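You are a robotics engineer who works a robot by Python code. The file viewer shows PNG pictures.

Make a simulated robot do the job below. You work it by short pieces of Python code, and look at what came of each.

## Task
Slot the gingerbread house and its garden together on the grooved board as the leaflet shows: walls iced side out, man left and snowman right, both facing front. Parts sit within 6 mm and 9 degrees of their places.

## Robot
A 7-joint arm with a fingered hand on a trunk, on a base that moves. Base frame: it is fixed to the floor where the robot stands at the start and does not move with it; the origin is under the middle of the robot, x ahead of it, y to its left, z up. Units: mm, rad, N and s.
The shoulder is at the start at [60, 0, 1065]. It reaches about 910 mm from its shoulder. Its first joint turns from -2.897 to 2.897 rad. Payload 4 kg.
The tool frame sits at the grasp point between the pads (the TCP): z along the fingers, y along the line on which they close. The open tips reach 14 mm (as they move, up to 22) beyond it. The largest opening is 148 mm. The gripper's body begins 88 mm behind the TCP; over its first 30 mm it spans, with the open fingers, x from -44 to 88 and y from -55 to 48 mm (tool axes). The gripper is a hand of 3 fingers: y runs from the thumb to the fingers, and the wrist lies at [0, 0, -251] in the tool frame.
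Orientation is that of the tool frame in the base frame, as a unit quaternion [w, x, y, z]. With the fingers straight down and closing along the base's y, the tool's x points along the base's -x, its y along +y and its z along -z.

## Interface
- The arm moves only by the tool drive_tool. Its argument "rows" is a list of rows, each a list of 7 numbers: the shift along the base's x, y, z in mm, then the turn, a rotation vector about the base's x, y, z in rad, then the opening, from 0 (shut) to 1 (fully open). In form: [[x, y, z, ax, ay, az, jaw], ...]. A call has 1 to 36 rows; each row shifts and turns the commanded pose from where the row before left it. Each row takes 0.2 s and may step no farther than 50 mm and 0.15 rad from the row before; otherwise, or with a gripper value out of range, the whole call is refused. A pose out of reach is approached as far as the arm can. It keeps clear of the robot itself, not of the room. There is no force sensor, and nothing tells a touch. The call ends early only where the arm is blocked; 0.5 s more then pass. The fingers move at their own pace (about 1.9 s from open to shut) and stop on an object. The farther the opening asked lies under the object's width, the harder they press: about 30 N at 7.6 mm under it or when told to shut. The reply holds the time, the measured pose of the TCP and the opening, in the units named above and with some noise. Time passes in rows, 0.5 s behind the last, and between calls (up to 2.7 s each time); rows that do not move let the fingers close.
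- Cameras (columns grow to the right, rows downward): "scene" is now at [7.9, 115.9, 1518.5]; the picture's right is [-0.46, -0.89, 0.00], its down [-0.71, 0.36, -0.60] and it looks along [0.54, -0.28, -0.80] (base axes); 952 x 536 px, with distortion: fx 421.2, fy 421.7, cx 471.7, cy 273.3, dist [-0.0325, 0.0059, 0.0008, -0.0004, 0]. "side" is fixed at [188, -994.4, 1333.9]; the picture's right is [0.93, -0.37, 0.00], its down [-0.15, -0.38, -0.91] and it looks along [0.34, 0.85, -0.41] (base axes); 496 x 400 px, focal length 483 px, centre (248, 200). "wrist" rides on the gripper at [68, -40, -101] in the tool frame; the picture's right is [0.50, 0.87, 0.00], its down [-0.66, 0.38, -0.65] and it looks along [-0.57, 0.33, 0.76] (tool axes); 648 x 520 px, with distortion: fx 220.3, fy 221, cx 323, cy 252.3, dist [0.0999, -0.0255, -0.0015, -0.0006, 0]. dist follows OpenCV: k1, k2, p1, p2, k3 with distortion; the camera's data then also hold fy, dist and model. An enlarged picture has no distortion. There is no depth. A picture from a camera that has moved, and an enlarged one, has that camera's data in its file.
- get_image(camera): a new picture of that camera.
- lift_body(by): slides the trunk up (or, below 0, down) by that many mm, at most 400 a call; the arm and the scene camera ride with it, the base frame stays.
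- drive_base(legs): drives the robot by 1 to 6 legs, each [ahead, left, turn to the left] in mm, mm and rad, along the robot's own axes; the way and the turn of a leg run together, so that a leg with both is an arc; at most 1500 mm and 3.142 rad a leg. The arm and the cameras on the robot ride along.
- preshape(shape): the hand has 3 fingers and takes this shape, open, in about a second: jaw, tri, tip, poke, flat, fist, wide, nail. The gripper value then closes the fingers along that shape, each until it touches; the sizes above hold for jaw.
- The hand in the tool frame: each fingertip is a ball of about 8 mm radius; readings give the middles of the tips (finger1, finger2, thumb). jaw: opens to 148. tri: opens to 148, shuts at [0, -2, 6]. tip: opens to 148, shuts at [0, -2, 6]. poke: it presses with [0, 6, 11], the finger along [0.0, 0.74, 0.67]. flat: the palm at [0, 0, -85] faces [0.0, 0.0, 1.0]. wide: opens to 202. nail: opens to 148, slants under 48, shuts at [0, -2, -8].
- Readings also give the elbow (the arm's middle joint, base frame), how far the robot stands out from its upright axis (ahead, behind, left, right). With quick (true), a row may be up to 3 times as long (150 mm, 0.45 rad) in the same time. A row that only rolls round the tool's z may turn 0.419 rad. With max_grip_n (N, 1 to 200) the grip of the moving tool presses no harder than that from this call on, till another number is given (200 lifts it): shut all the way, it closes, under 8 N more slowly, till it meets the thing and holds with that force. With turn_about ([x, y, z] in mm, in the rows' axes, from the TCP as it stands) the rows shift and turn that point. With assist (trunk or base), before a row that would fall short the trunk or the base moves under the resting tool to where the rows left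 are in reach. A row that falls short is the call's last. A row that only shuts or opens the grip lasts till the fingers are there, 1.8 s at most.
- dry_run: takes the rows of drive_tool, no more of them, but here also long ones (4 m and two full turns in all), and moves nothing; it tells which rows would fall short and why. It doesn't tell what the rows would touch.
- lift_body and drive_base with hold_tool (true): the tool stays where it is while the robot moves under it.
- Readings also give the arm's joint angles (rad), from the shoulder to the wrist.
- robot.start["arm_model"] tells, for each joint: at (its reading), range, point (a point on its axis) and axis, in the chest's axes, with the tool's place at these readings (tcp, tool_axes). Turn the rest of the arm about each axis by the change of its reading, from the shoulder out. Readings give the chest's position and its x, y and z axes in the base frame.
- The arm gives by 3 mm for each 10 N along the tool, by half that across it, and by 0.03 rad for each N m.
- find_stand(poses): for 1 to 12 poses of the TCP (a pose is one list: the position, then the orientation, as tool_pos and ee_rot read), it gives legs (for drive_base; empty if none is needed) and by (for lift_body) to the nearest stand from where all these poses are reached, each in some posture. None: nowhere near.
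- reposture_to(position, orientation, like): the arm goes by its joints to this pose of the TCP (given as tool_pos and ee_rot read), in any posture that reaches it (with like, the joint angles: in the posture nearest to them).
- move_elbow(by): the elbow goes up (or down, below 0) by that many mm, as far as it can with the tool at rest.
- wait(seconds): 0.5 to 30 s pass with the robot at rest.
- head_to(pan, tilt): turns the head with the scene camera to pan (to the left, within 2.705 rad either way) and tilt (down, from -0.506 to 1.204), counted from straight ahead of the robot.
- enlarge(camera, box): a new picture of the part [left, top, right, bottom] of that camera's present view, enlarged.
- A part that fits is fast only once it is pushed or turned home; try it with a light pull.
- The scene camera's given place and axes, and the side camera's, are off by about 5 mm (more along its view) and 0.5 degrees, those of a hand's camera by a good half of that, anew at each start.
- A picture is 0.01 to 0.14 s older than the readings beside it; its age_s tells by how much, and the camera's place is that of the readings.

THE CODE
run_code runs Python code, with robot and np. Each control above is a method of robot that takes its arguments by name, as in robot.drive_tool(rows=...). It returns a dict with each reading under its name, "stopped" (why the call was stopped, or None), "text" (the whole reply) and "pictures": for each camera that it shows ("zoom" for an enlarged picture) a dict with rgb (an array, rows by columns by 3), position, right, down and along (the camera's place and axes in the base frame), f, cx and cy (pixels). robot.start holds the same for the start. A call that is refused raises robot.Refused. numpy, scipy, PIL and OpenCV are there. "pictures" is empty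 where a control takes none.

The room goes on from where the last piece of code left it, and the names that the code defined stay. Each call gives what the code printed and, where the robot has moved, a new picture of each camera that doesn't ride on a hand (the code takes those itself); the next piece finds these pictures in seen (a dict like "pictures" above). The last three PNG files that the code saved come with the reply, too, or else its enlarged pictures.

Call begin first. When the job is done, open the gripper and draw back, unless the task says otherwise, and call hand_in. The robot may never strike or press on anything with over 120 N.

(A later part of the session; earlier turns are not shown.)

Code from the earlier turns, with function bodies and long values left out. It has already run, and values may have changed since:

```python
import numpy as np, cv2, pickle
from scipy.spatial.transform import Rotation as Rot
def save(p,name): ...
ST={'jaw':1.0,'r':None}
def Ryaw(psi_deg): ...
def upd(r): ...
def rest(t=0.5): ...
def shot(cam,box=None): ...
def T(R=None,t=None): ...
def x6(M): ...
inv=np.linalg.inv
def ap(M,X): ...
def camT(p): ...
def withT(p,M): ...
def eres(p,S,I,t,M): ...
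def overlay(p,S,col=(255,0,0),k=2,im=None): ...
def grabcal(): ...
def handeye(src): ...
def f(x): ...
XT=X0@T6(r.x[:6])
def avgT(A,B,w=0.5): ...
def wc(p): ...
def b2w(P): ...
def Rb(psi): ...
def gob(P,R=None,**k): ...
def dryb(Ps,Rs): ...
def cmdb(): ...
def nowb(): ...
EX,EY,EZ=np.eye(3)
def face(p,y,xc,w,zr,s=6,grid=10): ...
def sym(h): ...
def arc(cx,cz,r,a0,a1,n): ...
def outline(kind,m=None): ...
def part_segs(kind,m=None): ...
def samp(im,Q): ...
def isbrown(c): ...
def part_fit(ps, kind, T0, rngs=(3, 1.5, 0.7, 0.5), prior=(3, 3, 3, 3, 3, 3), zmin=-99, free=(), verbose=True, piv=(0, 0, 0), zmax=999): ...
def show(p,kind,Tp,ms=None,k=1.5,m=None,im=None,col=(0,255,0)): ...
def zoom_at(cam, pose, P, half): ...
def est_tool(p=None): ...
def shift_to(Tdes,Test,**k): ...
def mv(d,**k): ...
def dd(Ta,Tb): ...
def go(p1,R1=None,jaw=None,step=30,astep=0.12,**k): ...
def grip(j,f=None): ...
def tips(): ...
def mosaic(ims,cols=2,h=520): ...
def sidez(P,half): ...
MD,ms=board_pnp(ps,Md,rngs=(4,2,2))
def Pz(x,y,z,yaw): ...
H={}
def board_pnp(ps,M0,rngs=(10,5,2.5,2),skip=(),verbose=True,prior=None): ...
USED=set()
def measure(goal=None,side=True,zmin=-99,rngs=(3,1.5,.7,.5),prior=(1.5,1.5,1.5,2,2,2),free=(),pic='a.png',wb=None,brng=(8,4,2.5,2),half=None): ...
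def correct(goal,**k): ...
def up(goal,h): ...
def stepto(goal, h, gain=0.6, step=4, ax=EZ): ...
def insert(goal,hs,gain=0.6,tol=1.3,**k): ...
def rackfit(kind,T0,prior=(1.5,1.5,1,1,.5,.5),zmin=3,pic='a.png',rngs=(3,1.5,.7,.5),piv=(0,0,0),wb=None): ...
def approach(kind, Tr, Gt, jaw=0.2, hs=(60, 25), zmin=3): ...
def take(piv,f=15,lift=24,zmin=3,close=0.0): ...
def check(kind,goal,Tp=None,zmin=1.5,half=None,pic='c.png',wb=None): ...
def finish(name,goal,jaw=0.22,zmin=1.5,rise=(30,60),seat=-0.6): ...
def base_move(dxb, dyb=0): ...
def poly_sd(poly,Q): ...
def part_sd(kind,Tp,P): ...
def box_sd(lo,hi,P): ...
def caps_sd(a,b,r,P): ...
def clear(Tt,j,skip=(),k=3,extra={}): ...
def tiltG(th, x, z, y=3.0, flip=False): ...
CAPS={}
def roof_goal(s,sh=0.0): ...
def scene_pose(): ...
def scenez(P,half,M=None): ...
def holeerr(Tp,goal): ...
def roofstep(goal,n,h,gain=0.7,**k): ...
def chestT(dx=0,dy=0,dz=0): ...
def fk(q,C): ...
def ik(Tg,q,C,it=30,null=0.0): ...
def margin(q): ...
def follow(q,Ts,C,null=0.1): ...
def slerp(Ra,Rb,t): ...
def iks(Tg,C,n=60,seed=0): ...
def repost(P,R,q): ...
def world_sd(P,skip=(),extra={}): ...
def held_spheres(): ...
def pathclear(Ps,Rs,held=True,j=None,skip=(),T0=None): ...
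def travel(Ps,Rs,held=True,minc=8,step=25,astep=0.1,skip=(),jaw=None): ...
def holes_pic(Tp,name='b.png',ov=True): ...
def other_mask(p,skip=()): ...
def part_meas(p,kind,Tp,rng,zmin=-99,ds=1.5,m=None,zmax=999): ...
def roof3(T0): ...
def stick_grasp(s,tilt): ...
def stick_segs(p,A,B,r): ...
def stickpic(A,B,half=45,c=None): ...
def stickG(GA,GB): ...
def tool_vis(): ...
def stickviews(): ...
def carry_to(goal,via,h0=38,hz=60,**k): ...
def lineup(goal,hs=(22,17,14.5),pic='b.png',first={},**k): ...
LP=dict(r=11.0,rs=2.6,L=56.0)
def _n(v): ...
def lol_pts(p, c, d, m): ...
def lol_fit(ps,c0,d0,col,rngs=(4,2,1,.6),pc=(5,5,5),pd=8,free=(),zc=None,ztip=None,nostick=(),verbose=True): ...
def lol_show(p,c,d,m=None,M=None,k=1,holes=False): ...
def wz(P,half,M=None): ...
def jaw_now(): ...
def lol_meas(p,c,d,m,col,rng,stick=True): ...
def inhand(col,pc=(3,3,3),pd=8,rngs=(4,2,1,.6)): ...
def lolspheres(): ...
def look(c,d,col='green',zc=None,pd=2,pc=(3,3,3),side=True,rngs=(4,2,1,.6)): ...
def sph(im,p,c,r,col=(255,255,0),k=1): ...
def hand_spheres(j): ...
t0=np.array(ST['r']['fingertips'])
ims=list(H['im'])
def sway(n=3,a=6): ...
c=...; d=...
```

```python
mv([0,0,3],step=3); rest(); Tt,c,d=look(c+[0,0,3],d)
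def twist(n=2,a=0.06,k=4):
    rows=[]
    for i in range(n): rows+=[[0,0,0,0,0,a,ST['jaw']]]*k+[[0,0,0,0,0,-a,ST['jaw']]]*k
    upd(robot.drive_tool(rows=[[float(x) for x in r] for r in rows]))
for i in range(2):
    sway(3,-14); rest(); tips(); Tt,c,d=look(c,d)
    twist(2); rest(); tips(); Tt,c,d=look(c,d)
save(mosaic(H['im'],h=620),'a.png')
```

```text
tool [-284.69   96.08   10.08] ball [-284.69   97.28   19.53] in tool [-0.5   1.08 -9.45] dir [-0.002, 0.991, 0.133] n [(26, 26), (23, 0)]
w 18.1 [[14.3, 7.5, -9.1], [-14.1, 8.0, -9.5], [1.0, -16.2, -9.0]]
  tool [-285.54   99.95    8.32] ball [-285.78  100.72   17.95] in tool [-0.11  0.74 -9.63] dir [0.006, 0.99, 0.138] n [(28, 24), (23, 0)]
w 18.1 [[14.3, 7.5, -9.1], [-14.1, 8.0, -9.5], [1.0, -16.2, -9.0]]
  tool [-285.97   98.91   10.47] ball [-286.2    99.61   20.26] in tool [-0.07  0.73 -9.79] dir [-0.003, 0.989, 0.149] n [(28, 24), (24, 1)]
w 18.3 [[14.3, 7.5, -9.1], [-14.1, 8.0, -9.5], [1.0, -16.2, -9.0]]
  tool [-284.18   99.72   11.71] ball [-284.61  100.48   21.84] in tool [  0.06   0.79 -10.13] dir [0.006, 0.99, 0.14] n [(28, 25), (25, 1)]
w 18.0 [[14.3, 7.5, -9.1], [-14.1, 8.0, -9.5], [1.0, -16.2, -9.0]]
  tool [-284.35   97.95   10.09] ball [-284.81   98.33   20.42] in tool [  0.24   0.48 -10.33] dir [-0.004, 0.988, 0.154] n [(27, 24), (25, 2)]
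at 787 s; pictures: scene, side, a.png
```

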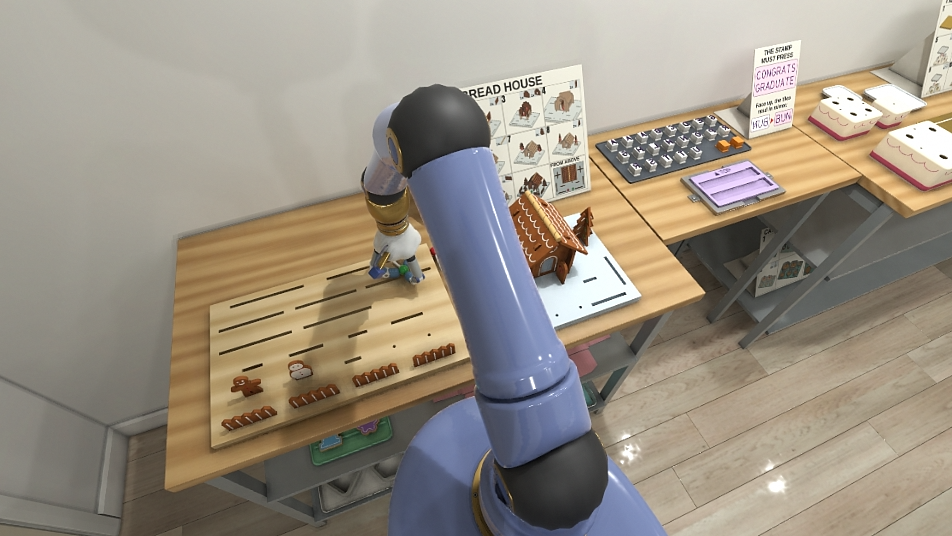

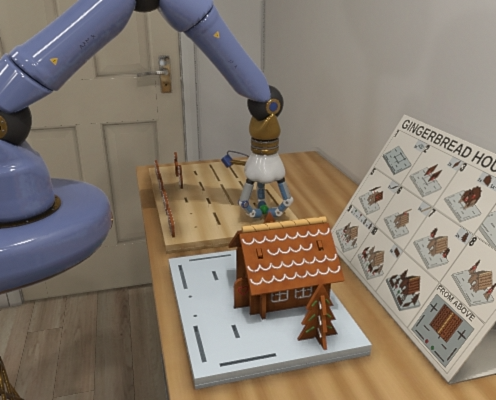

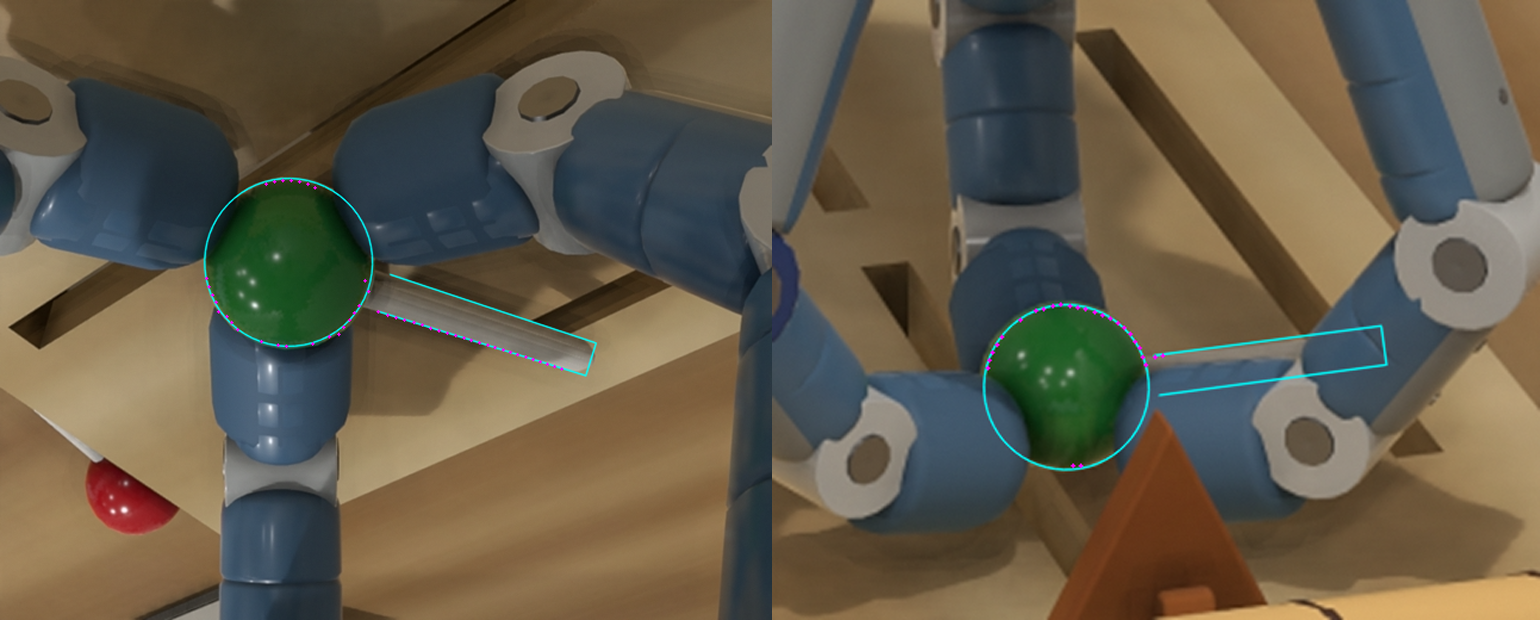

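```python
H['lol']=(ap(inv(Tt),c),Tt[:3,:3].T@d); CAPS.pop('green',None); lolspheres()
def lolT(ball,head=90):
    # tool pose with the stick straight down, the hand pointing along the azimuth head
    ct,dt=H['lol']; a=_n(dt); b=_n(EZ-(EZ@a)*a); A=np.c_[a,b,np.cross(a,b)]
    h=np.array([np.cos(np.radians(head)),np.sin(np.radians(head)),0]); B=np.c_[-EZ,h,np.cross(-EZ,h)]
    R=B@A.T; return T(R,np.array(ball,float)-R@ct)
q0=np.array(ST['r']['joint angles'],float); C0=chestT(); print(x6(C0))
pre=[T(Ryaw(110),[-285,60,60]),T(Ryaw(20),[-200,-60,70]),T(Ryaw(-40),[-120,-105,70]),T(Ryaw(-85),[-60,-115,70])]
mm,qs=follow(q0,pre,C0); print(mm,np.round(qs[-1],2))
for cx,cy in [(-330,-650),(-230,-650),(-330,-700),(-230,-700),(-130,-700),(-230,-750),(-130,-750),(-30,-760)]:
  for dz in (0,-70):
    q=qs[-1]; ok=True
    for t in np.linspace(0,1,8)[1:]:
        C=chestT((cx-C0[0,3])*t,(cy-C0[1,3])*t,dz*t); q,e,P=ik(pre[-1],q,C,20,0.1); ok&=e<2
    out=[]
    for head in (75,90,105):
        m2,q2=follow(q,[lolT([-20,-112,100],head),lolT([27,-108,60],head),lolT([27,-108,44],head),lolT([-27,-108,44],head)],C)
        out.append((head,round(float(m2),2),np.round(q2[2],1).tolist() if len(q2)>2 else None))
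    print(cx,cy,dz,ok,round(float(margin(q)),2),out)
```

```text
[-227.88 -455.13  274.65   -0.01   -0.     96.62]
0.1938993509455984 [-0.04  0.43 -0.81  2.31  0.56  0.6   1.97]
-330 -650 0 True 0.88 [(75, 0.22, [0.9, 1.1, -0.1, 1.9, 2.6, 1.4, 0.2]), (90, 0.54, [1.1, 1.1, -0.0, 1.7, 2.1, 1.3, 0.2]), (105, 0.69, [1.1, 1.2, -0.0, 1.5, 1.8, 1.3, 0.4])]
-330 -650 -70 True 0.81 [(75, 0.2, [0.8, 0.9, -0.3, 2.0, 2.6, 1.3, 0.3]), (90, 0.5, [0.9, 1.0, -0.2, 1.9, 2.2, 1.3, 0.4]), (105, 0.61, [1.0, 1.0, -0.1, 1.6, 1.8, 1.4, 0.5])]
-230 -650 0 True 0.76 [(75, -1.0, None), (90, 0.29, [0.8, 1.1, -0.1, 2.0, 2.4, 1.5, 0.1]), (105, 0.42, [1.0, 1.1, -0.1, 1.9, 2.0, 1.4, 0.2])]
-230 -650 -70 True 0.71 [(75, -1.0, None), (90, 0.24, [0.7, 0.9, -0.3, 2.1, 2.4, 1.5, 0.3]), (105, 0.39, [0.8, 0.9, -0.2, 2.0, 2.0, 1.5, 0.3])]
-330 -700 0 True 0.77 [(75, 0.14, [0.8, 1.1, -0.1, 1.8, 2.6, 1.3, 0.2]), (90, 0.6, [1.0, 1.2, 0.0, 1.6, 2.2, 1.2, 0.3]), (105, 0.77, [1.1, 1.3, 0.0, 1.4, 1.8, 1.2, 0.5])]
-330 -700 -70 True 0.69 [(75, 0.13, [0.7, 0.9, -0.2, 1.9, 2.6, 1.2, 0.3]), (90, 0.57, [0.9, 1.0, -0.1, 1.7, 2.2, 1.2, 0.4]), (105, 0.71, [1.0, 1.1, -0.1, 1.5, 1.8, 1.3, 0.6])]
-230 -700 0 True 0.68 [(75, -1.0, None), (90, 0.32, [0.7, 1.1, -0.1, 1.9, 2.4, 1.4, 0.2]), (105, 0.55, [0.9, 1.1, -0.0, 1.7, 2.0, 1.3, 0.3])]
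-230 -700 -70 True 0.64 [(75, -1.0, None), (90, 0.31, [0.6, 0.9, -0.3, 2.0, 2.4, 1.4, 0.3]), (105, 0.53, [0.8, 1.0, -0.2, 1.8, 2.1, 1.4, 0.4])]
-130 -700 0 True 0.53 [(75, -1.0, None), (90, -1.0, [0.3, 1.1, -0.3, 2.1, 2.8, 1.6, 0.3]), (105, 0.36, [0.6, 1.1, -0.1, 2.0, 2.3, 1.5, 0.1])]
-130 -700 -70 True 0.48 [(75, -1.0, None), (90, 0.01, [0.2, 0.9, -0.4, 2.2, 2.7, 1.5, 0.3]), (105, 0.32, [0.5, 0.9, -0.3, 2.1, 2.3, 1.5, 0.3])]
-230 -750 0 True 0.57 [(75, -1.0, None), (90, 0.27, [0.7, 1.1, -0.1, 1.8, 2.5, 1.3, 0.2]), (105, 0.68, [0.9, 1.2, 0.0, 1.6, 2.0, 1.2, 0.3])]
-230 -750 -70 True 0.54 [(75, -1.0, None), (90, 0.27, [0.6, 1.0, -0.2, 1.9, 2.5, 1.2, 0.3]), (105, 0.64, [0.8, 1.0, -0.1, 1.7, 2.1, 1.3, 0.4])]
-130 -750 0 True 0.45 [(75, 0.4, [1.1, 1.3, 0.7, 2.0, -0.3, -1.3, 2.4]), (90, -1.0, None), (105, 0.43, [0.6, 1.1, -0.1, 1.8, 2.3, 1.3, 0.2])]
-130 -750 -70 True 0.42 [(75, 0.35, [1.1, 1.1, 0.8, 2.1, -0.1, -1.2, 2.4]), (90, -1.0, [0.2, 0.9, -0.4, 2.1, 2.8, 1.4, 0.4]), (105, 0.43, [0.5, 0.9, -0.2, 1.9, 2.3, 1.3, 0.3])]
-30 -760 0 True 0.27 [(75, 0.26, [0.5, 1.2, 0.4, 2.0, 0.1, -1.4, 2.7]), (90, 0.34, [1.0, 1.4, 0.8, 2.0, -0.4, -1.2, 2.4]), (105, 0.09, [0.1, 1.1, -0.3, 2.0, 2.7, 1.5, 0.3])]
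-30 -760 -70 True 0.24 [(75, 0.17, [0.5, 0.9, 0.4, 2.1, 0.2, -1.3, 2.8]), (90, -1.0, None), (105, 0.13, [0.1, 0.9, -0.4, 2.1, 2.6, 1.4, 0.3])]
at 787 s; pictures: none, as the robot has not moved
```

```python
code='''
def creep(col='green',ref=False):
    p=withT(shot('wrist',[275,205,415,317]),XT); H['Tm']=np.eye(4); ct,dt=H['lol']
    c,d,m,ms=lol_fit([p],ct,dt,col,pc=(1.5,1.5,1.5),pd=3,verbose=False)
    o=XT[:3,3]; v=_n(c-o); t=_n(c+d*54-o); f=lambda v,D:np.array([v@XT[:3,0],v@XT[:3,1]])/(v@XT[:3,2])*D
    cur=np.r_[f(v,120),f(t,130)]
    if ref or 'cref' not in H: H['cref']=cur
    H['cim']=lol_show(p,c,d,m,ms[0]); n=int((ms[0][:,0]<60).sum())
    print('  creep ball',np.round(cur-H['cref'],2)[:2],'tip',np.round(cur-H['cref'],2)[2:],'n',n,len(ms[0])-n,'w',ST['r']['grip_width'])
    if n<10 or abs(cur-H['cref'])[:2].max()>1.5: save(H['cim'],'c.png'); raise RuntimeError('ball moved in the fingers')
'''
open('/workdir/runs/start0/lib22.py','w').write(code); exec(code)
creep(ref=True); creep()
travel([cmdb()[:3,3]+[0,0,20],np.array([-225,110,58.])],[cmdb()[:3,:3],Ryaw(70)],step=10,astep=0.06); creep()
print(pathclear([np.array([-327,-95,58.])],[Ryaw(70)]))
base_move(-102,-205); creep(); print(x6(chestT()), x6(est_tool()))
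save(H['cim'],'a.png')
```

```text
creep ball [0. 0.] tip [0. 0.] n 30 34 w 18.0
  creep ball [ 0.01 -0.01] tip [0.03 0.02] n 30 33 w 18.0
  path [(16.5, 'rack', 'f1tip', 0.5), (30.0, 'rack', 'f1tip', 0.12)] every row is in reach
  creep ball [0.29 0.03] tip [0.26 0.07] n 25 32 w 18.0
[(21.9, 'f4', 'thtip', 0.95)]
base [30.7, -86.4, -0.009] -> [-163.1, 42.1, -0.018] tool moved [-100.75 -205.97   -1.  ] None
  creep ball [ 0.12 -0.13] tip [ 0.34 -0.09] n 25 31 w 17.9
[-331.07 -660.1   273.45   -0.      0.     96.39] [-327.57  -98.32   57.23   31.94  177.      0.11]
at 795 s; pictures: scene, side, a.png
```

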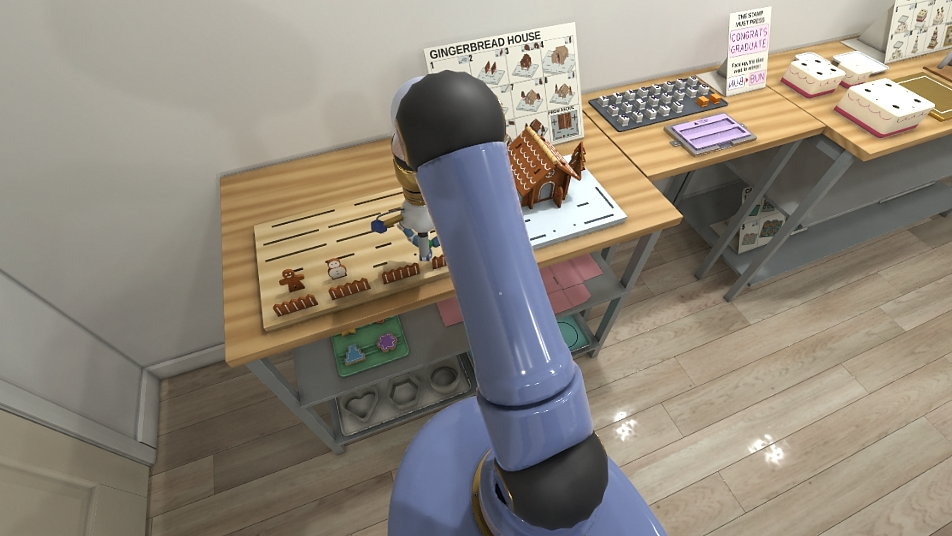

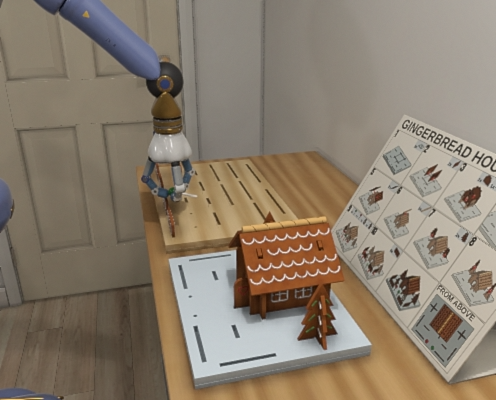

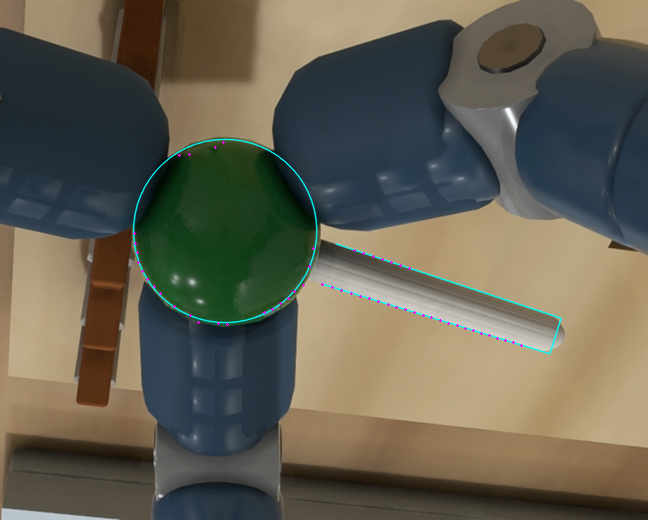

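```python
Ts=[T(Ryaw(10),[-200,-90,65]),T(Ryaw(-45),[-110,-112,70]),T(Ryaw(-88),[-60,-115,75])]
Ta=lolT([-20,-112,100]); Tb=lolT([27,-108,80])
Ts+=[T(slerp(Ts[-1][:3,:3],Ta[:3,:3],0.5),(Ts[-1][:3,3]+Ta[:3,3])/2+[0,0,5]),Ta,Tb]
Ps=[t[:3,3] for t in Ts]; Rs=[t[:3,:3] for t in Ts]
print(pathclear(Ps,Rs)); print(dryb(Ps+[lolT([27,-108,42])[:3,3]],Rs+[Rs[-1]]))
q0=np.array(ST['r']['joint angles'],float); mm,qs=follow(q0,Ts,chestT()); print(mm); print(np.round(qs,2))
print(clear(lolT([27,-108,42]),0.25,k=4))
```

```text
[(19.4, 'f4', 'thtip', 0.09), (43.0, 'f4', 'thtip', 0.1), (35.2, 'roofL', 'thprox', 1.0), (39.3, 'roofL', 'thmid', 0.12), (45.0, 'board', 'HELD', 1.0), (25.0, 'board', 'HELD', 1.0)]
every row is in reach
fingertips at the last pose, as now bent (base frame): [[340.0, -396.0, 894.0], [343.0, -367.0, 894.0], [345.0, -381.0, 917.0]]
0.5608024429545009
[[ 0.14  0.78 -0.34  1.51  0.31  0.9   0.92]
 [ 0.19  0.85 -0.57  1.46  0.5   0.98  1.59]
 [ 0.21  0.95 -0.73  1.35  0.65  1.09  2.19]
 [ 0.67  0.64 -0.23  1.89  1.55  0.57  1.06]
 [ 0.97  0.94 -0.05  1.97  2.21  1.3   0.21]
 [ 1.02  1.04 -0.06  1.78  2.14  1.28  0.29]]
[(7.9, 'board', 'f2mid'), (26.2, 'table', 'f2prox'), (53.0, 'door', 'thtip'), (63.1, 'roofR', 'thtip')]
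at 795 s; pictures: scene, side
```

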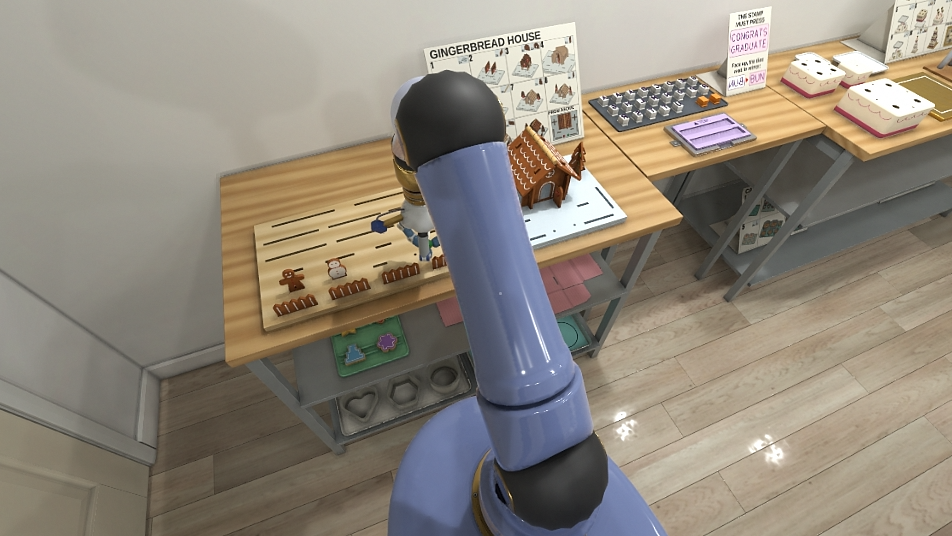

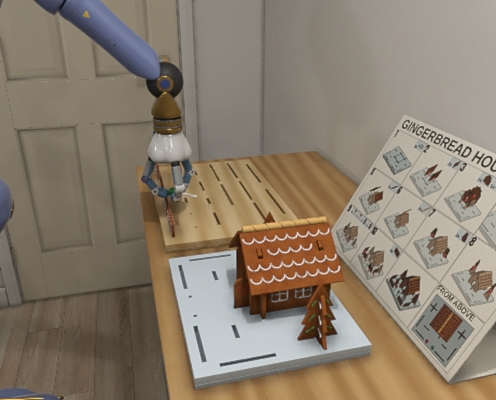

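```python
for t in Ts[:4]:
    travel([t[:3,3]],[t[:3,:3]],step=10,astep=0.05); creep(); print(ST['r']['joint angles'])
save(H['cim'],'a.png')
```

```text
path [(19.4, 'f4', 'thtip', 0.09)] every row is in reach
  creep ball [0.05 0.24] tip [-0.1   0.21] n 20 48 w 18.0
[0.141, 0.777, -0.347, 1.522, 0.307, 0.897, 0.923]
  path [(43.0, 'f4', 'thtip', 0.1)] every row is in reach
  creep ball [0.22 0.56] tip [-0.25  0.32] n 20 48 w 18.0
[0.187, 0.843, -0.564, 1.471, 0.501, 0.977, 1.588]
  path [(35.2, 'roofL', 'thprox', 1.0)] every row is in reach
  creep ball [0.19 0.35] tip [0.16 0.35] n 26 47 w 17.8
[0.215, 0.934, -0.716, 1.363, 0.639, 1.08, 2.192]
  path [(39.3, 'roofL', 'thmid', 0.12)] every row is in reach
  creep ball [-0.05  0.14] tip [ 0.06 -0.41] n 25 45 w 17.8
[0.674, 0.637, -0.23, 1.906, 1.555, 0.581, 1.044]
at 813 s; pictures: scene, side, a.png
```

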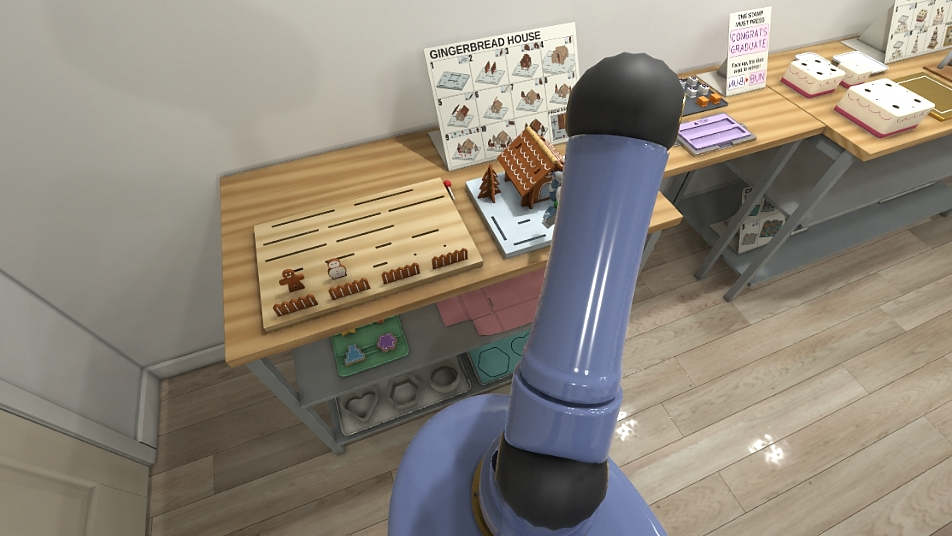

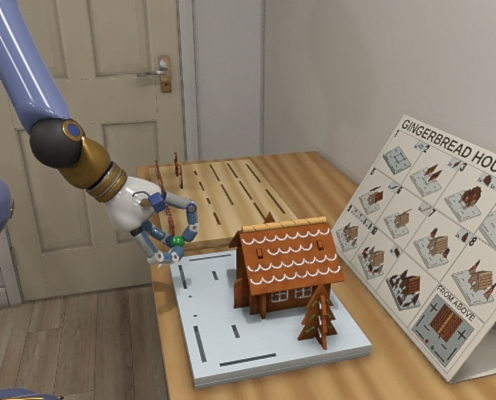

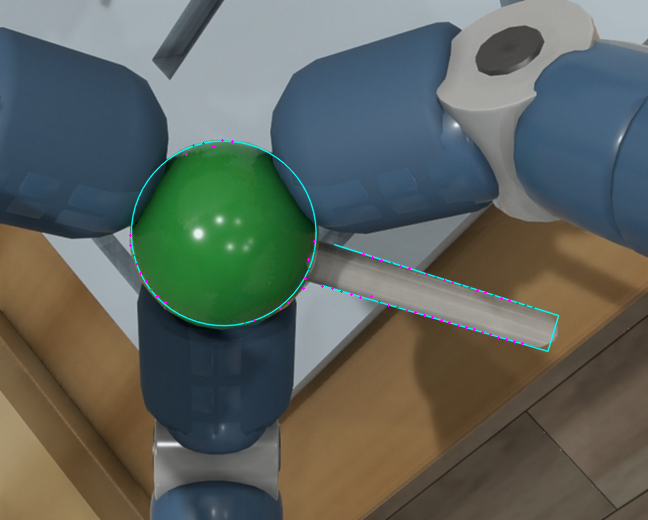

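```python
for t in Ts[4:]:
    travel([t[:3,3]],[t[:3,:3]],step=10,astep=0.05); creep(); print(ST['r']['joint angles'])
code='''
LB=([180,60,470,300],[200,0,450,200],[20,0,330,250],[320,0,630,250],[330,150,640,400],[100,100,550,460])
def lolmeas(hole,col,pic='a.png',pd=3,rngs=(3,1.5,.8,.5),brng=(8,4,2.5,2),free=()):
    ps=[wc(shot('wrist',b)) for b in LB]
    M,bm=board_pnp(ps,camT(ps[0]),rngs=brng,skip=USED,verbose=False,prior=ST.get('bprior')); print('  board n',sum(len(a[0]) for a in bm),'vs arm',dd(M,camT(ps[0])),end='')
    Tt=M@inv(XT); H['Tm']=Tt; ct,dt=H['lol']; c0=ap(Tt,ct); d0=Tt[:3,:3]@dt; tip=c0+d0*54
    pp=[withT(zoom_at('wrist',M,c0+d0*28,40),M),sidez(c0+d0*28,45)]
    c,d,m,ms=lol_fit(pp,c0,d0,col,pc=(1.5,1.5,1.5),pd=pd,rngs=rngs,verbose=False,free=free)
    tip=c+d*m['L']; H.update(Tt=Tt,lc=c,ld=d,ps=pp); print('  n',[(int((M_[:,0]<60).sum()),int((M_[:,0]>=60).sum())) for M_ in ms])
    print('  tip-hole',tip-hole,'tilt',np.degrees(-d[:2]),'in tool',ap(inv(Tt),c),np.round(Tt[:3,:3].T@d,3).tolist())
    H['lol']=(ap(inv(Tt),c),Tt[:3,:3].T@d)
    if pic:
        mid=(tip+hole)/2; hf=max(14,abs(tip[2])*0.7+8)
        zz=[withT(zoom_at('wrist',M,mid,hf),M),sidez(mid,hf)]
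        save(mosaic([lol_show(p,c,d,m,M_,holes=True) for p,M_ in zip(pp,ms)]+[lol_show(p,c,d,m,holes=True) for p in zz],h=480),pic)
    return tip-hole
def lolstep(hole,h,gain=0.7,step=4):
    c,d=H['lc'],H['ld']; tip=c+d*LP['L']; Tt=H['Tt']
    R=Rot.from_rotvec(np.cross(d,-EZ)*gain).as_matrix()
    tn=np.array([*(hole[:2]+(tip-hole)[:2]*(1-gain)),h])
    shift_to(T(R@Tt[:3,:3],tn+R@(Tt[:3,3]-tip)),Tt,step=step); rest()
'''
open('/workdir/runs/start0/lib23.py','w').write(code); exec(code)
hole=np.array([27,-108,0.])
lolmeas(hole,'green',brng=(14,7,3,2),rngs=(5,3,1.5,.8,.5))
save(shot('wrist')['rgb'],'b.png')
```

```text
path [(45.0, 'board', 'HELD', 1.0)] every row is in reach
  creep ball [-0.49  0.15] tip [-0.48 -0.14] n 25 45 w 17.8
[0.944, 0.939, -0.087, 1.974, 2.222, 1.325, 0.229]
  path [(25.0, 'board', 'HELD', 1.0)] every row is in reach
  creep ball [-0.39  0.2 ] tip [-0.48 -0.11] n 28 45 w 18.0
[0.99, 1.042, -0.106, 1.787, 2.159, 1.304, 0.318]
  board n 680 vs arm [-0.06 -0.67 -2.45 -0.01  0.06  0.07]  n [(29, 45), (27, 0)]
  tip-hole [-0.94 -2.5  24.69] tilt [ 0.88 -0.83] in tool [ -0.21   0.43 -10.36] [-0.013, 0.985, 0.173]
at 819 s; pictures: scene, side, a.png, b.png
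```

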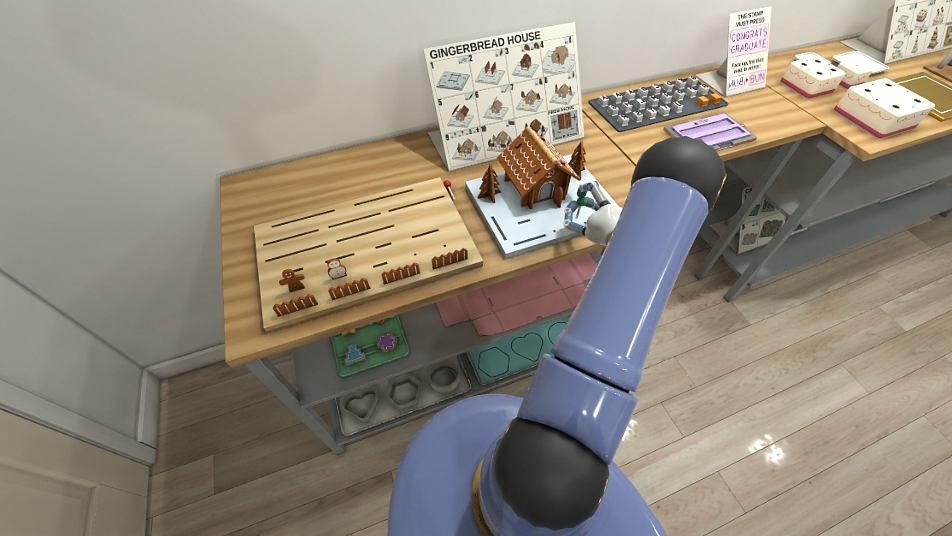

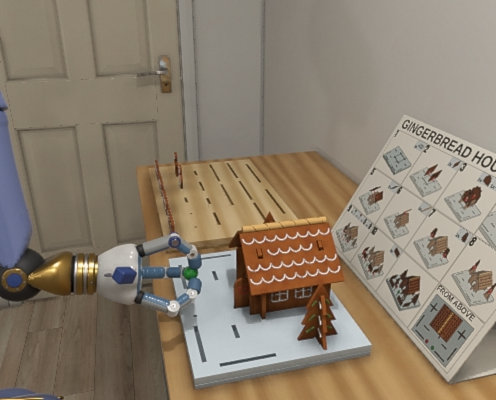

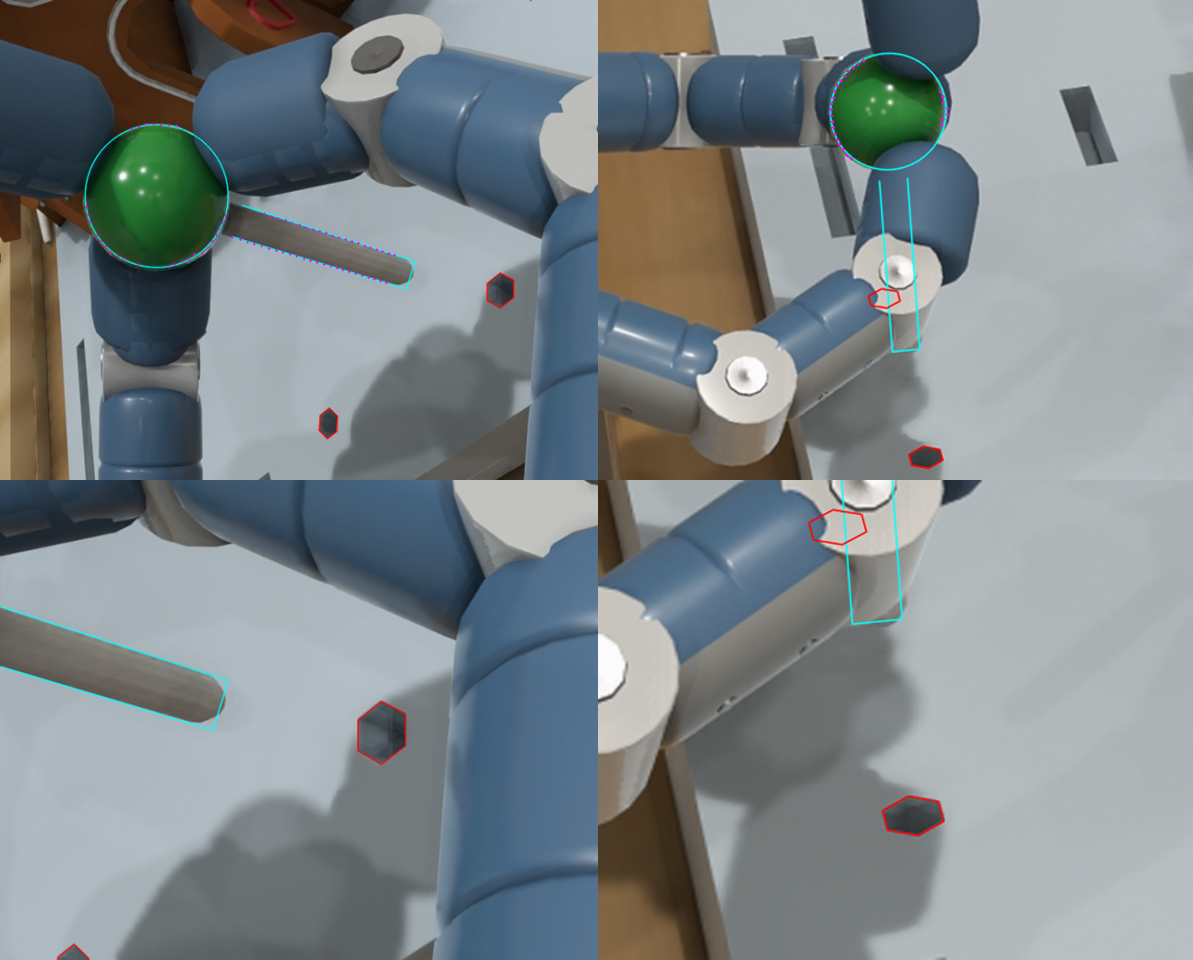

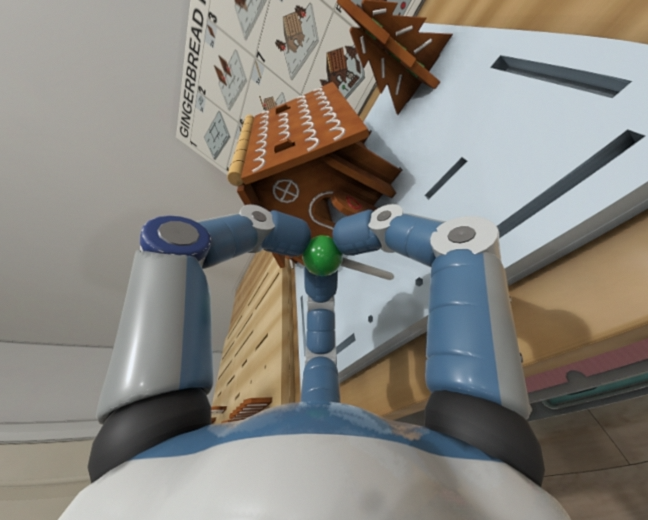

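```python
Ms=scene_pose(); c,d=H['lc'],H['ld']
p=scenez(c+d*35,40,Ms)
save(lol_show(p,c,d,holes=True,k=1.5),'a.png'); print(x6(Ms), x6(MD))
```

```text
[-444.58 -665.56  726.51 -140.88   26.41   -8.37] [ 654.4  -185.63  477.82  -94.84  -73.02   47.7 ]
at 819 s; pictures: a.png
```

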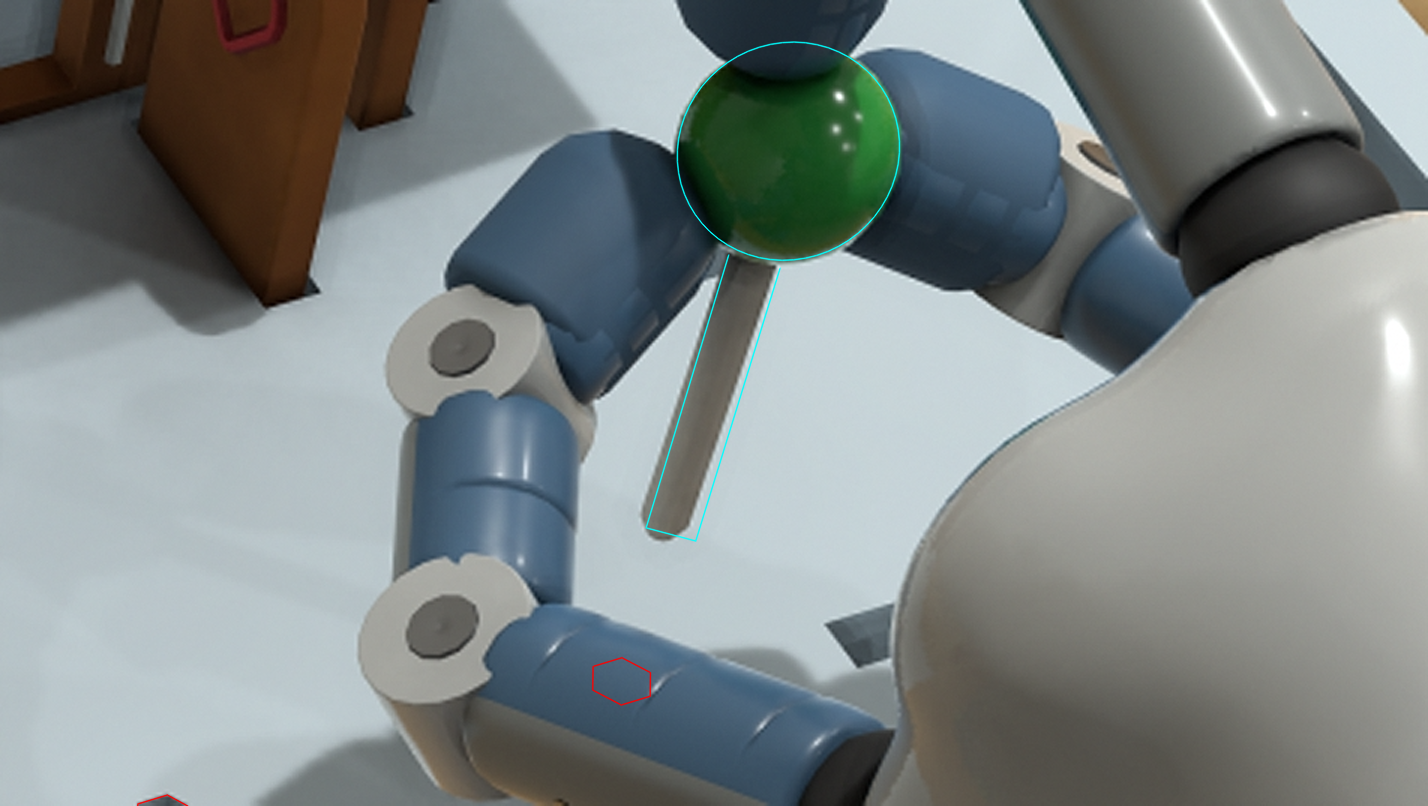

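```python
code='''
def lolmeas(hole,col,pic='a.png',pd=3,rngs=(3,1.5,.8,.5),brng=(8,4,2.5,2),free=(),pc=(1.5,1.5,1.5)):
    ps=[wc(shot('wrist',b)) for b in LB]
    M,bm=board_pnp(ps,camT(ps[0]),rngs=brng,skip=USED,verbose=False,prior=ST.get('bprior')); print('  board n',sum(len(a[0]) for a in bm),'vs arm',dd(M,camT(ps[0]))[:3],end='')
    Tt=M@inv(XT); H['Tm']=Tt; ct,dt=H['lol']; c0=ap(Tt,ct); d0=Tt[:3,:3]@dt; Ms=scene_pose()
    pp=[withT(zoom_at('wrist',M,c0+d0*28,40),M),scenez(c0+d0*28,32,Ms),sidez(c0+d0*28,45)]
    c,d,m,ms=lol_fit(pp,c0,d0,col,pc=pc,pd=pd,rngs=rngs,verbose=False,free=free,nostick=(2,))
    tip=c+d*m['L']; H.update(Tt=Tt,lc=c,ld=d,ps=pp); print('  n',[(int((M_[:,0]<60).sum()),int((M_[:,0]>=60).sum())) for M_ in ms])
    print('  tip-hole',tip-hole,'tilt',np.degrees(-d[:2]),'in tool',ap(inv(Tt),c),np.round(Tt[:3,:3].T@d,3).tolist())
    H['lol']=(ap(inv(Tt),c),Tt[:3,:3].T@d)
    if pic:
        mid=(tip+hole)/2; hf=max(12,abs(tip[2])*0.7+8)
        zz=[withT(zoom_at('wrist',M,mid,hf),M),scenez(mid,hf,Ms)]
        save(mosaic([lol_show(p,c,d,m,M_,holes=True) for p,M_ in zip(pp[:2],ms)]+[lol_show(p,c,d,m,holes=True) for p in zz],h=480),pic)
    return tip-hole
_lm1=globals().get('_lm1',lol_meas)
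def lol_meas(p,c,d,m,col,rng,stick=True):
    M=_lm1(p,c,d,m,col,rng,stick)
    if len(M) and H.get('zfloor') is not None: M=M[lol_pts(p,c,d,m)[0][M[:,0].astype(int),2]>H['zfloor']]
    return M
'''
open('/workdir/runs/start0/lib24.py','w').write(code); exec(code); H['zfloor']=3
e=lolmeas(hole,'green',pic=None)
for h,g in ((12,0.9),(6,0.6),(3,0.5)):
    lolstep(hole,h,g); e=lolmeas(hole,'green',pic='a.png' if h==3 else None)
```

```text
board n 682 vs arm [-0.06 -0.67 -2.45]  n [(28, 45), (11, 39), (25, 0)]
  tip-hole [-1.55 -1.77 24.68] tilt [ 1.45 -1.61] in tool [ -0.28   0.46 -10.34] [-0.023, 0.982, 0.186]
  board n 699 vs arm [ 0.09 -0.53 -1.5 ]  n [(30, 45), (10, 42), (25, 0)]
  tip-hole [-0.26 -1.83 11.96] tilt [-0.21  0.35] in tool [ -0.3    0.35 -10.61] [-0.01, 0.985, 0.173]
  board n 698 vs arm [ 0.96 -0.62 -1.45]  n [(33, 45), (11, 41), (23, 0)]
  tip-hole [0.27 0.11 6.83] tilt [-0.12 -0.32] in tool [ -0.21   0.46 -10.37] [-0.012, 0.983, 0.184]
  board n 711 vs arm [ 0.7  -0.7  -0.96]  n [(31, 42), (15, 41), (20, 0)]
  tip-hole [0.46 0.08 1.86] tilt [-0.23 -0.2 ] in tool [ -0.18   0.46 -10.39] [-0.01, 0.983, 0.183]
at 823 s; pictures: scene, side, a.png
```

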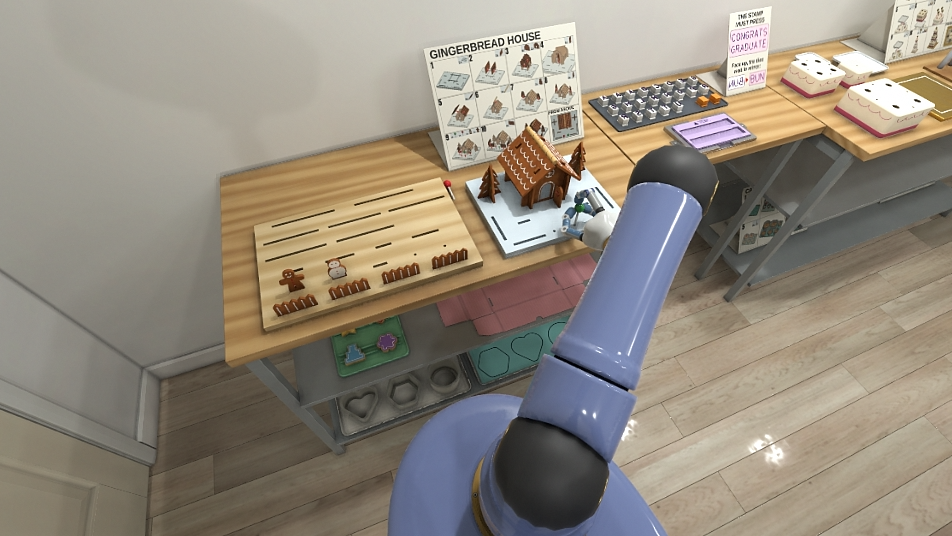

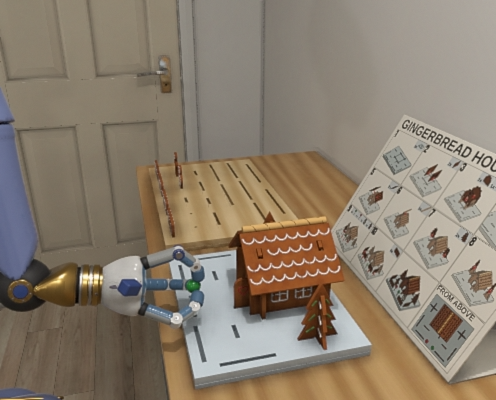

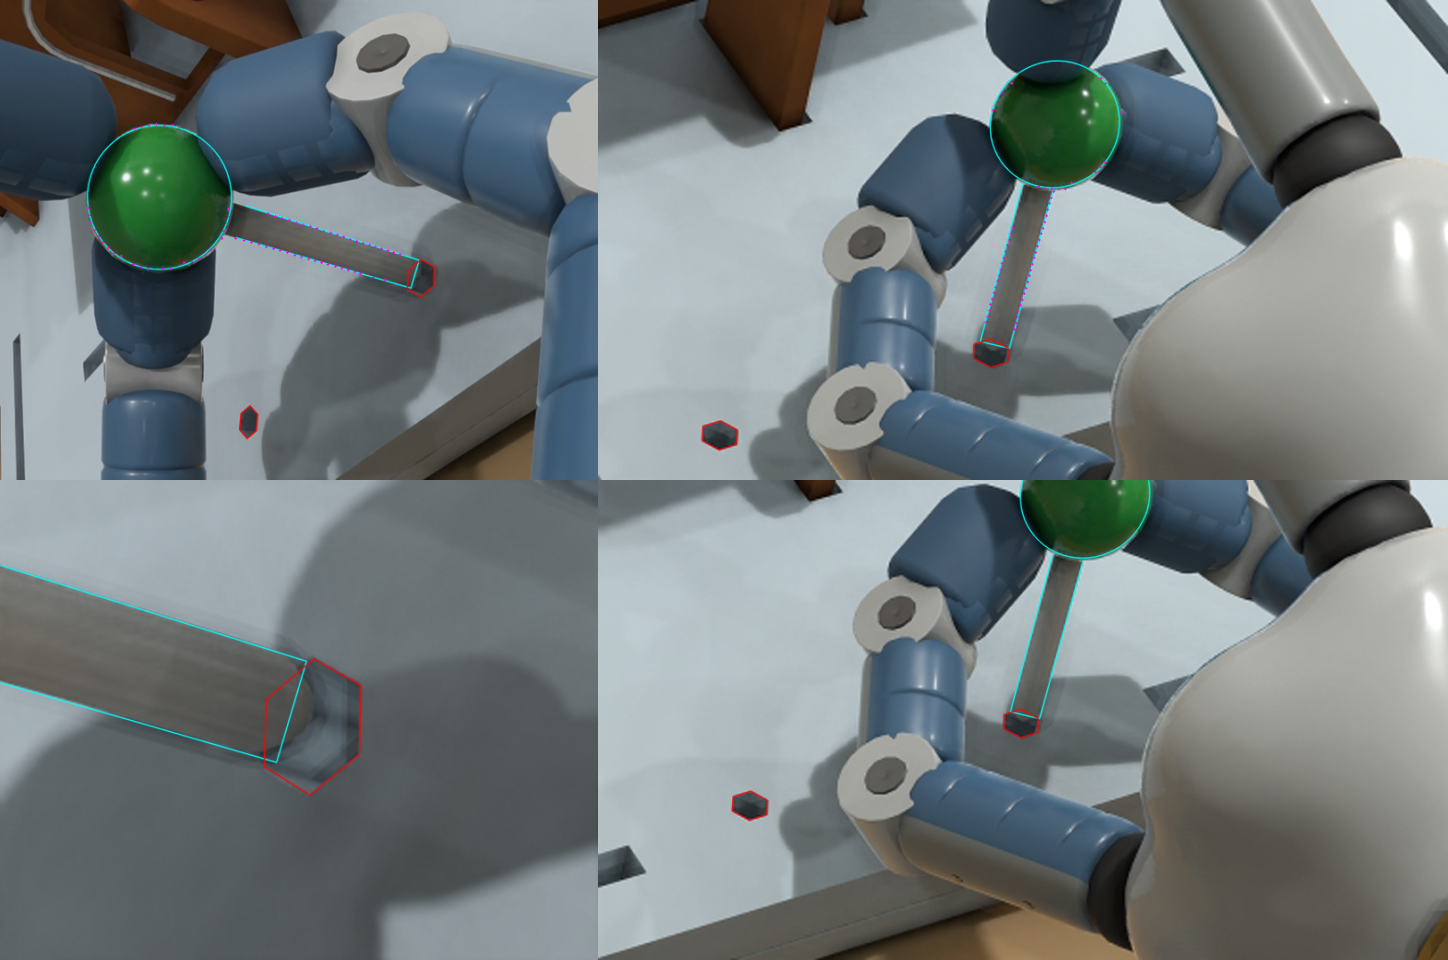

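```python
for h in (-1,-4,-7.5,-10.5):
    L0=H['lol']; lolstep(hole,h,0.4,step=2); e=lolmeas(hole,'green',pic='a.png')
    if np.linalg.norm(H['lol'][0]-L0[0])>0.9 or np.degrees(np.linalg.norm(H['lol'][1]-L0[1]))>2 or e[2]-h>1.6: print('CHECK',h); break
tips()
```

```text
board n 726 vs arm [ 0.34 -1.83 -1.29]  n [(30, 44), (12, 41), (23, 0)]
  tip-hole [0.84 0.85 0.15] tilt [-0.17 -0.22] in tool [ -0.22   0.44 -10.33] [-0.011, 0.983, 0.183]
  board n 656 vs arm [ 0.04 -0.36 -1.04]  n [(30, 34), (13, 35), (22, 0)]
  tip-hole [ 0.17 -0.71 -5.32] tilt [-0.26 -0.46] in tool [ -0.16   0.41 -10.38] [-0.009, 0.982, 0.187]
  board n 637 vs arm [ 0.23 -0.63 -0.62]  n [(32, 33), (12, 32), (23, 0)]
  tip-hole [-0.42  0.04 -7.07] tilt [-0.22  0.22] in tool [ -0.41   0.44 -10.44] [-0.007, 0.983, 0.183]
  board n 641 vs arm [ 0.14 -0.86 -0.66]  n [(33, 29), (15, 30), (25, 0)]
  tip-hole [-0.15 -0.58 -9.69] tilt [-0.62  0.04] in tool [ -0.34   0.43 -10.5 ] [-0.0, 0.983, 0.186]
w 18.1 [[14.1, 7.9, -8.7], [-13.6, 8.1, -8.5], [0.6, -15.3, -9.0]]
at 828 s; pictures: scene, side, a.png
```

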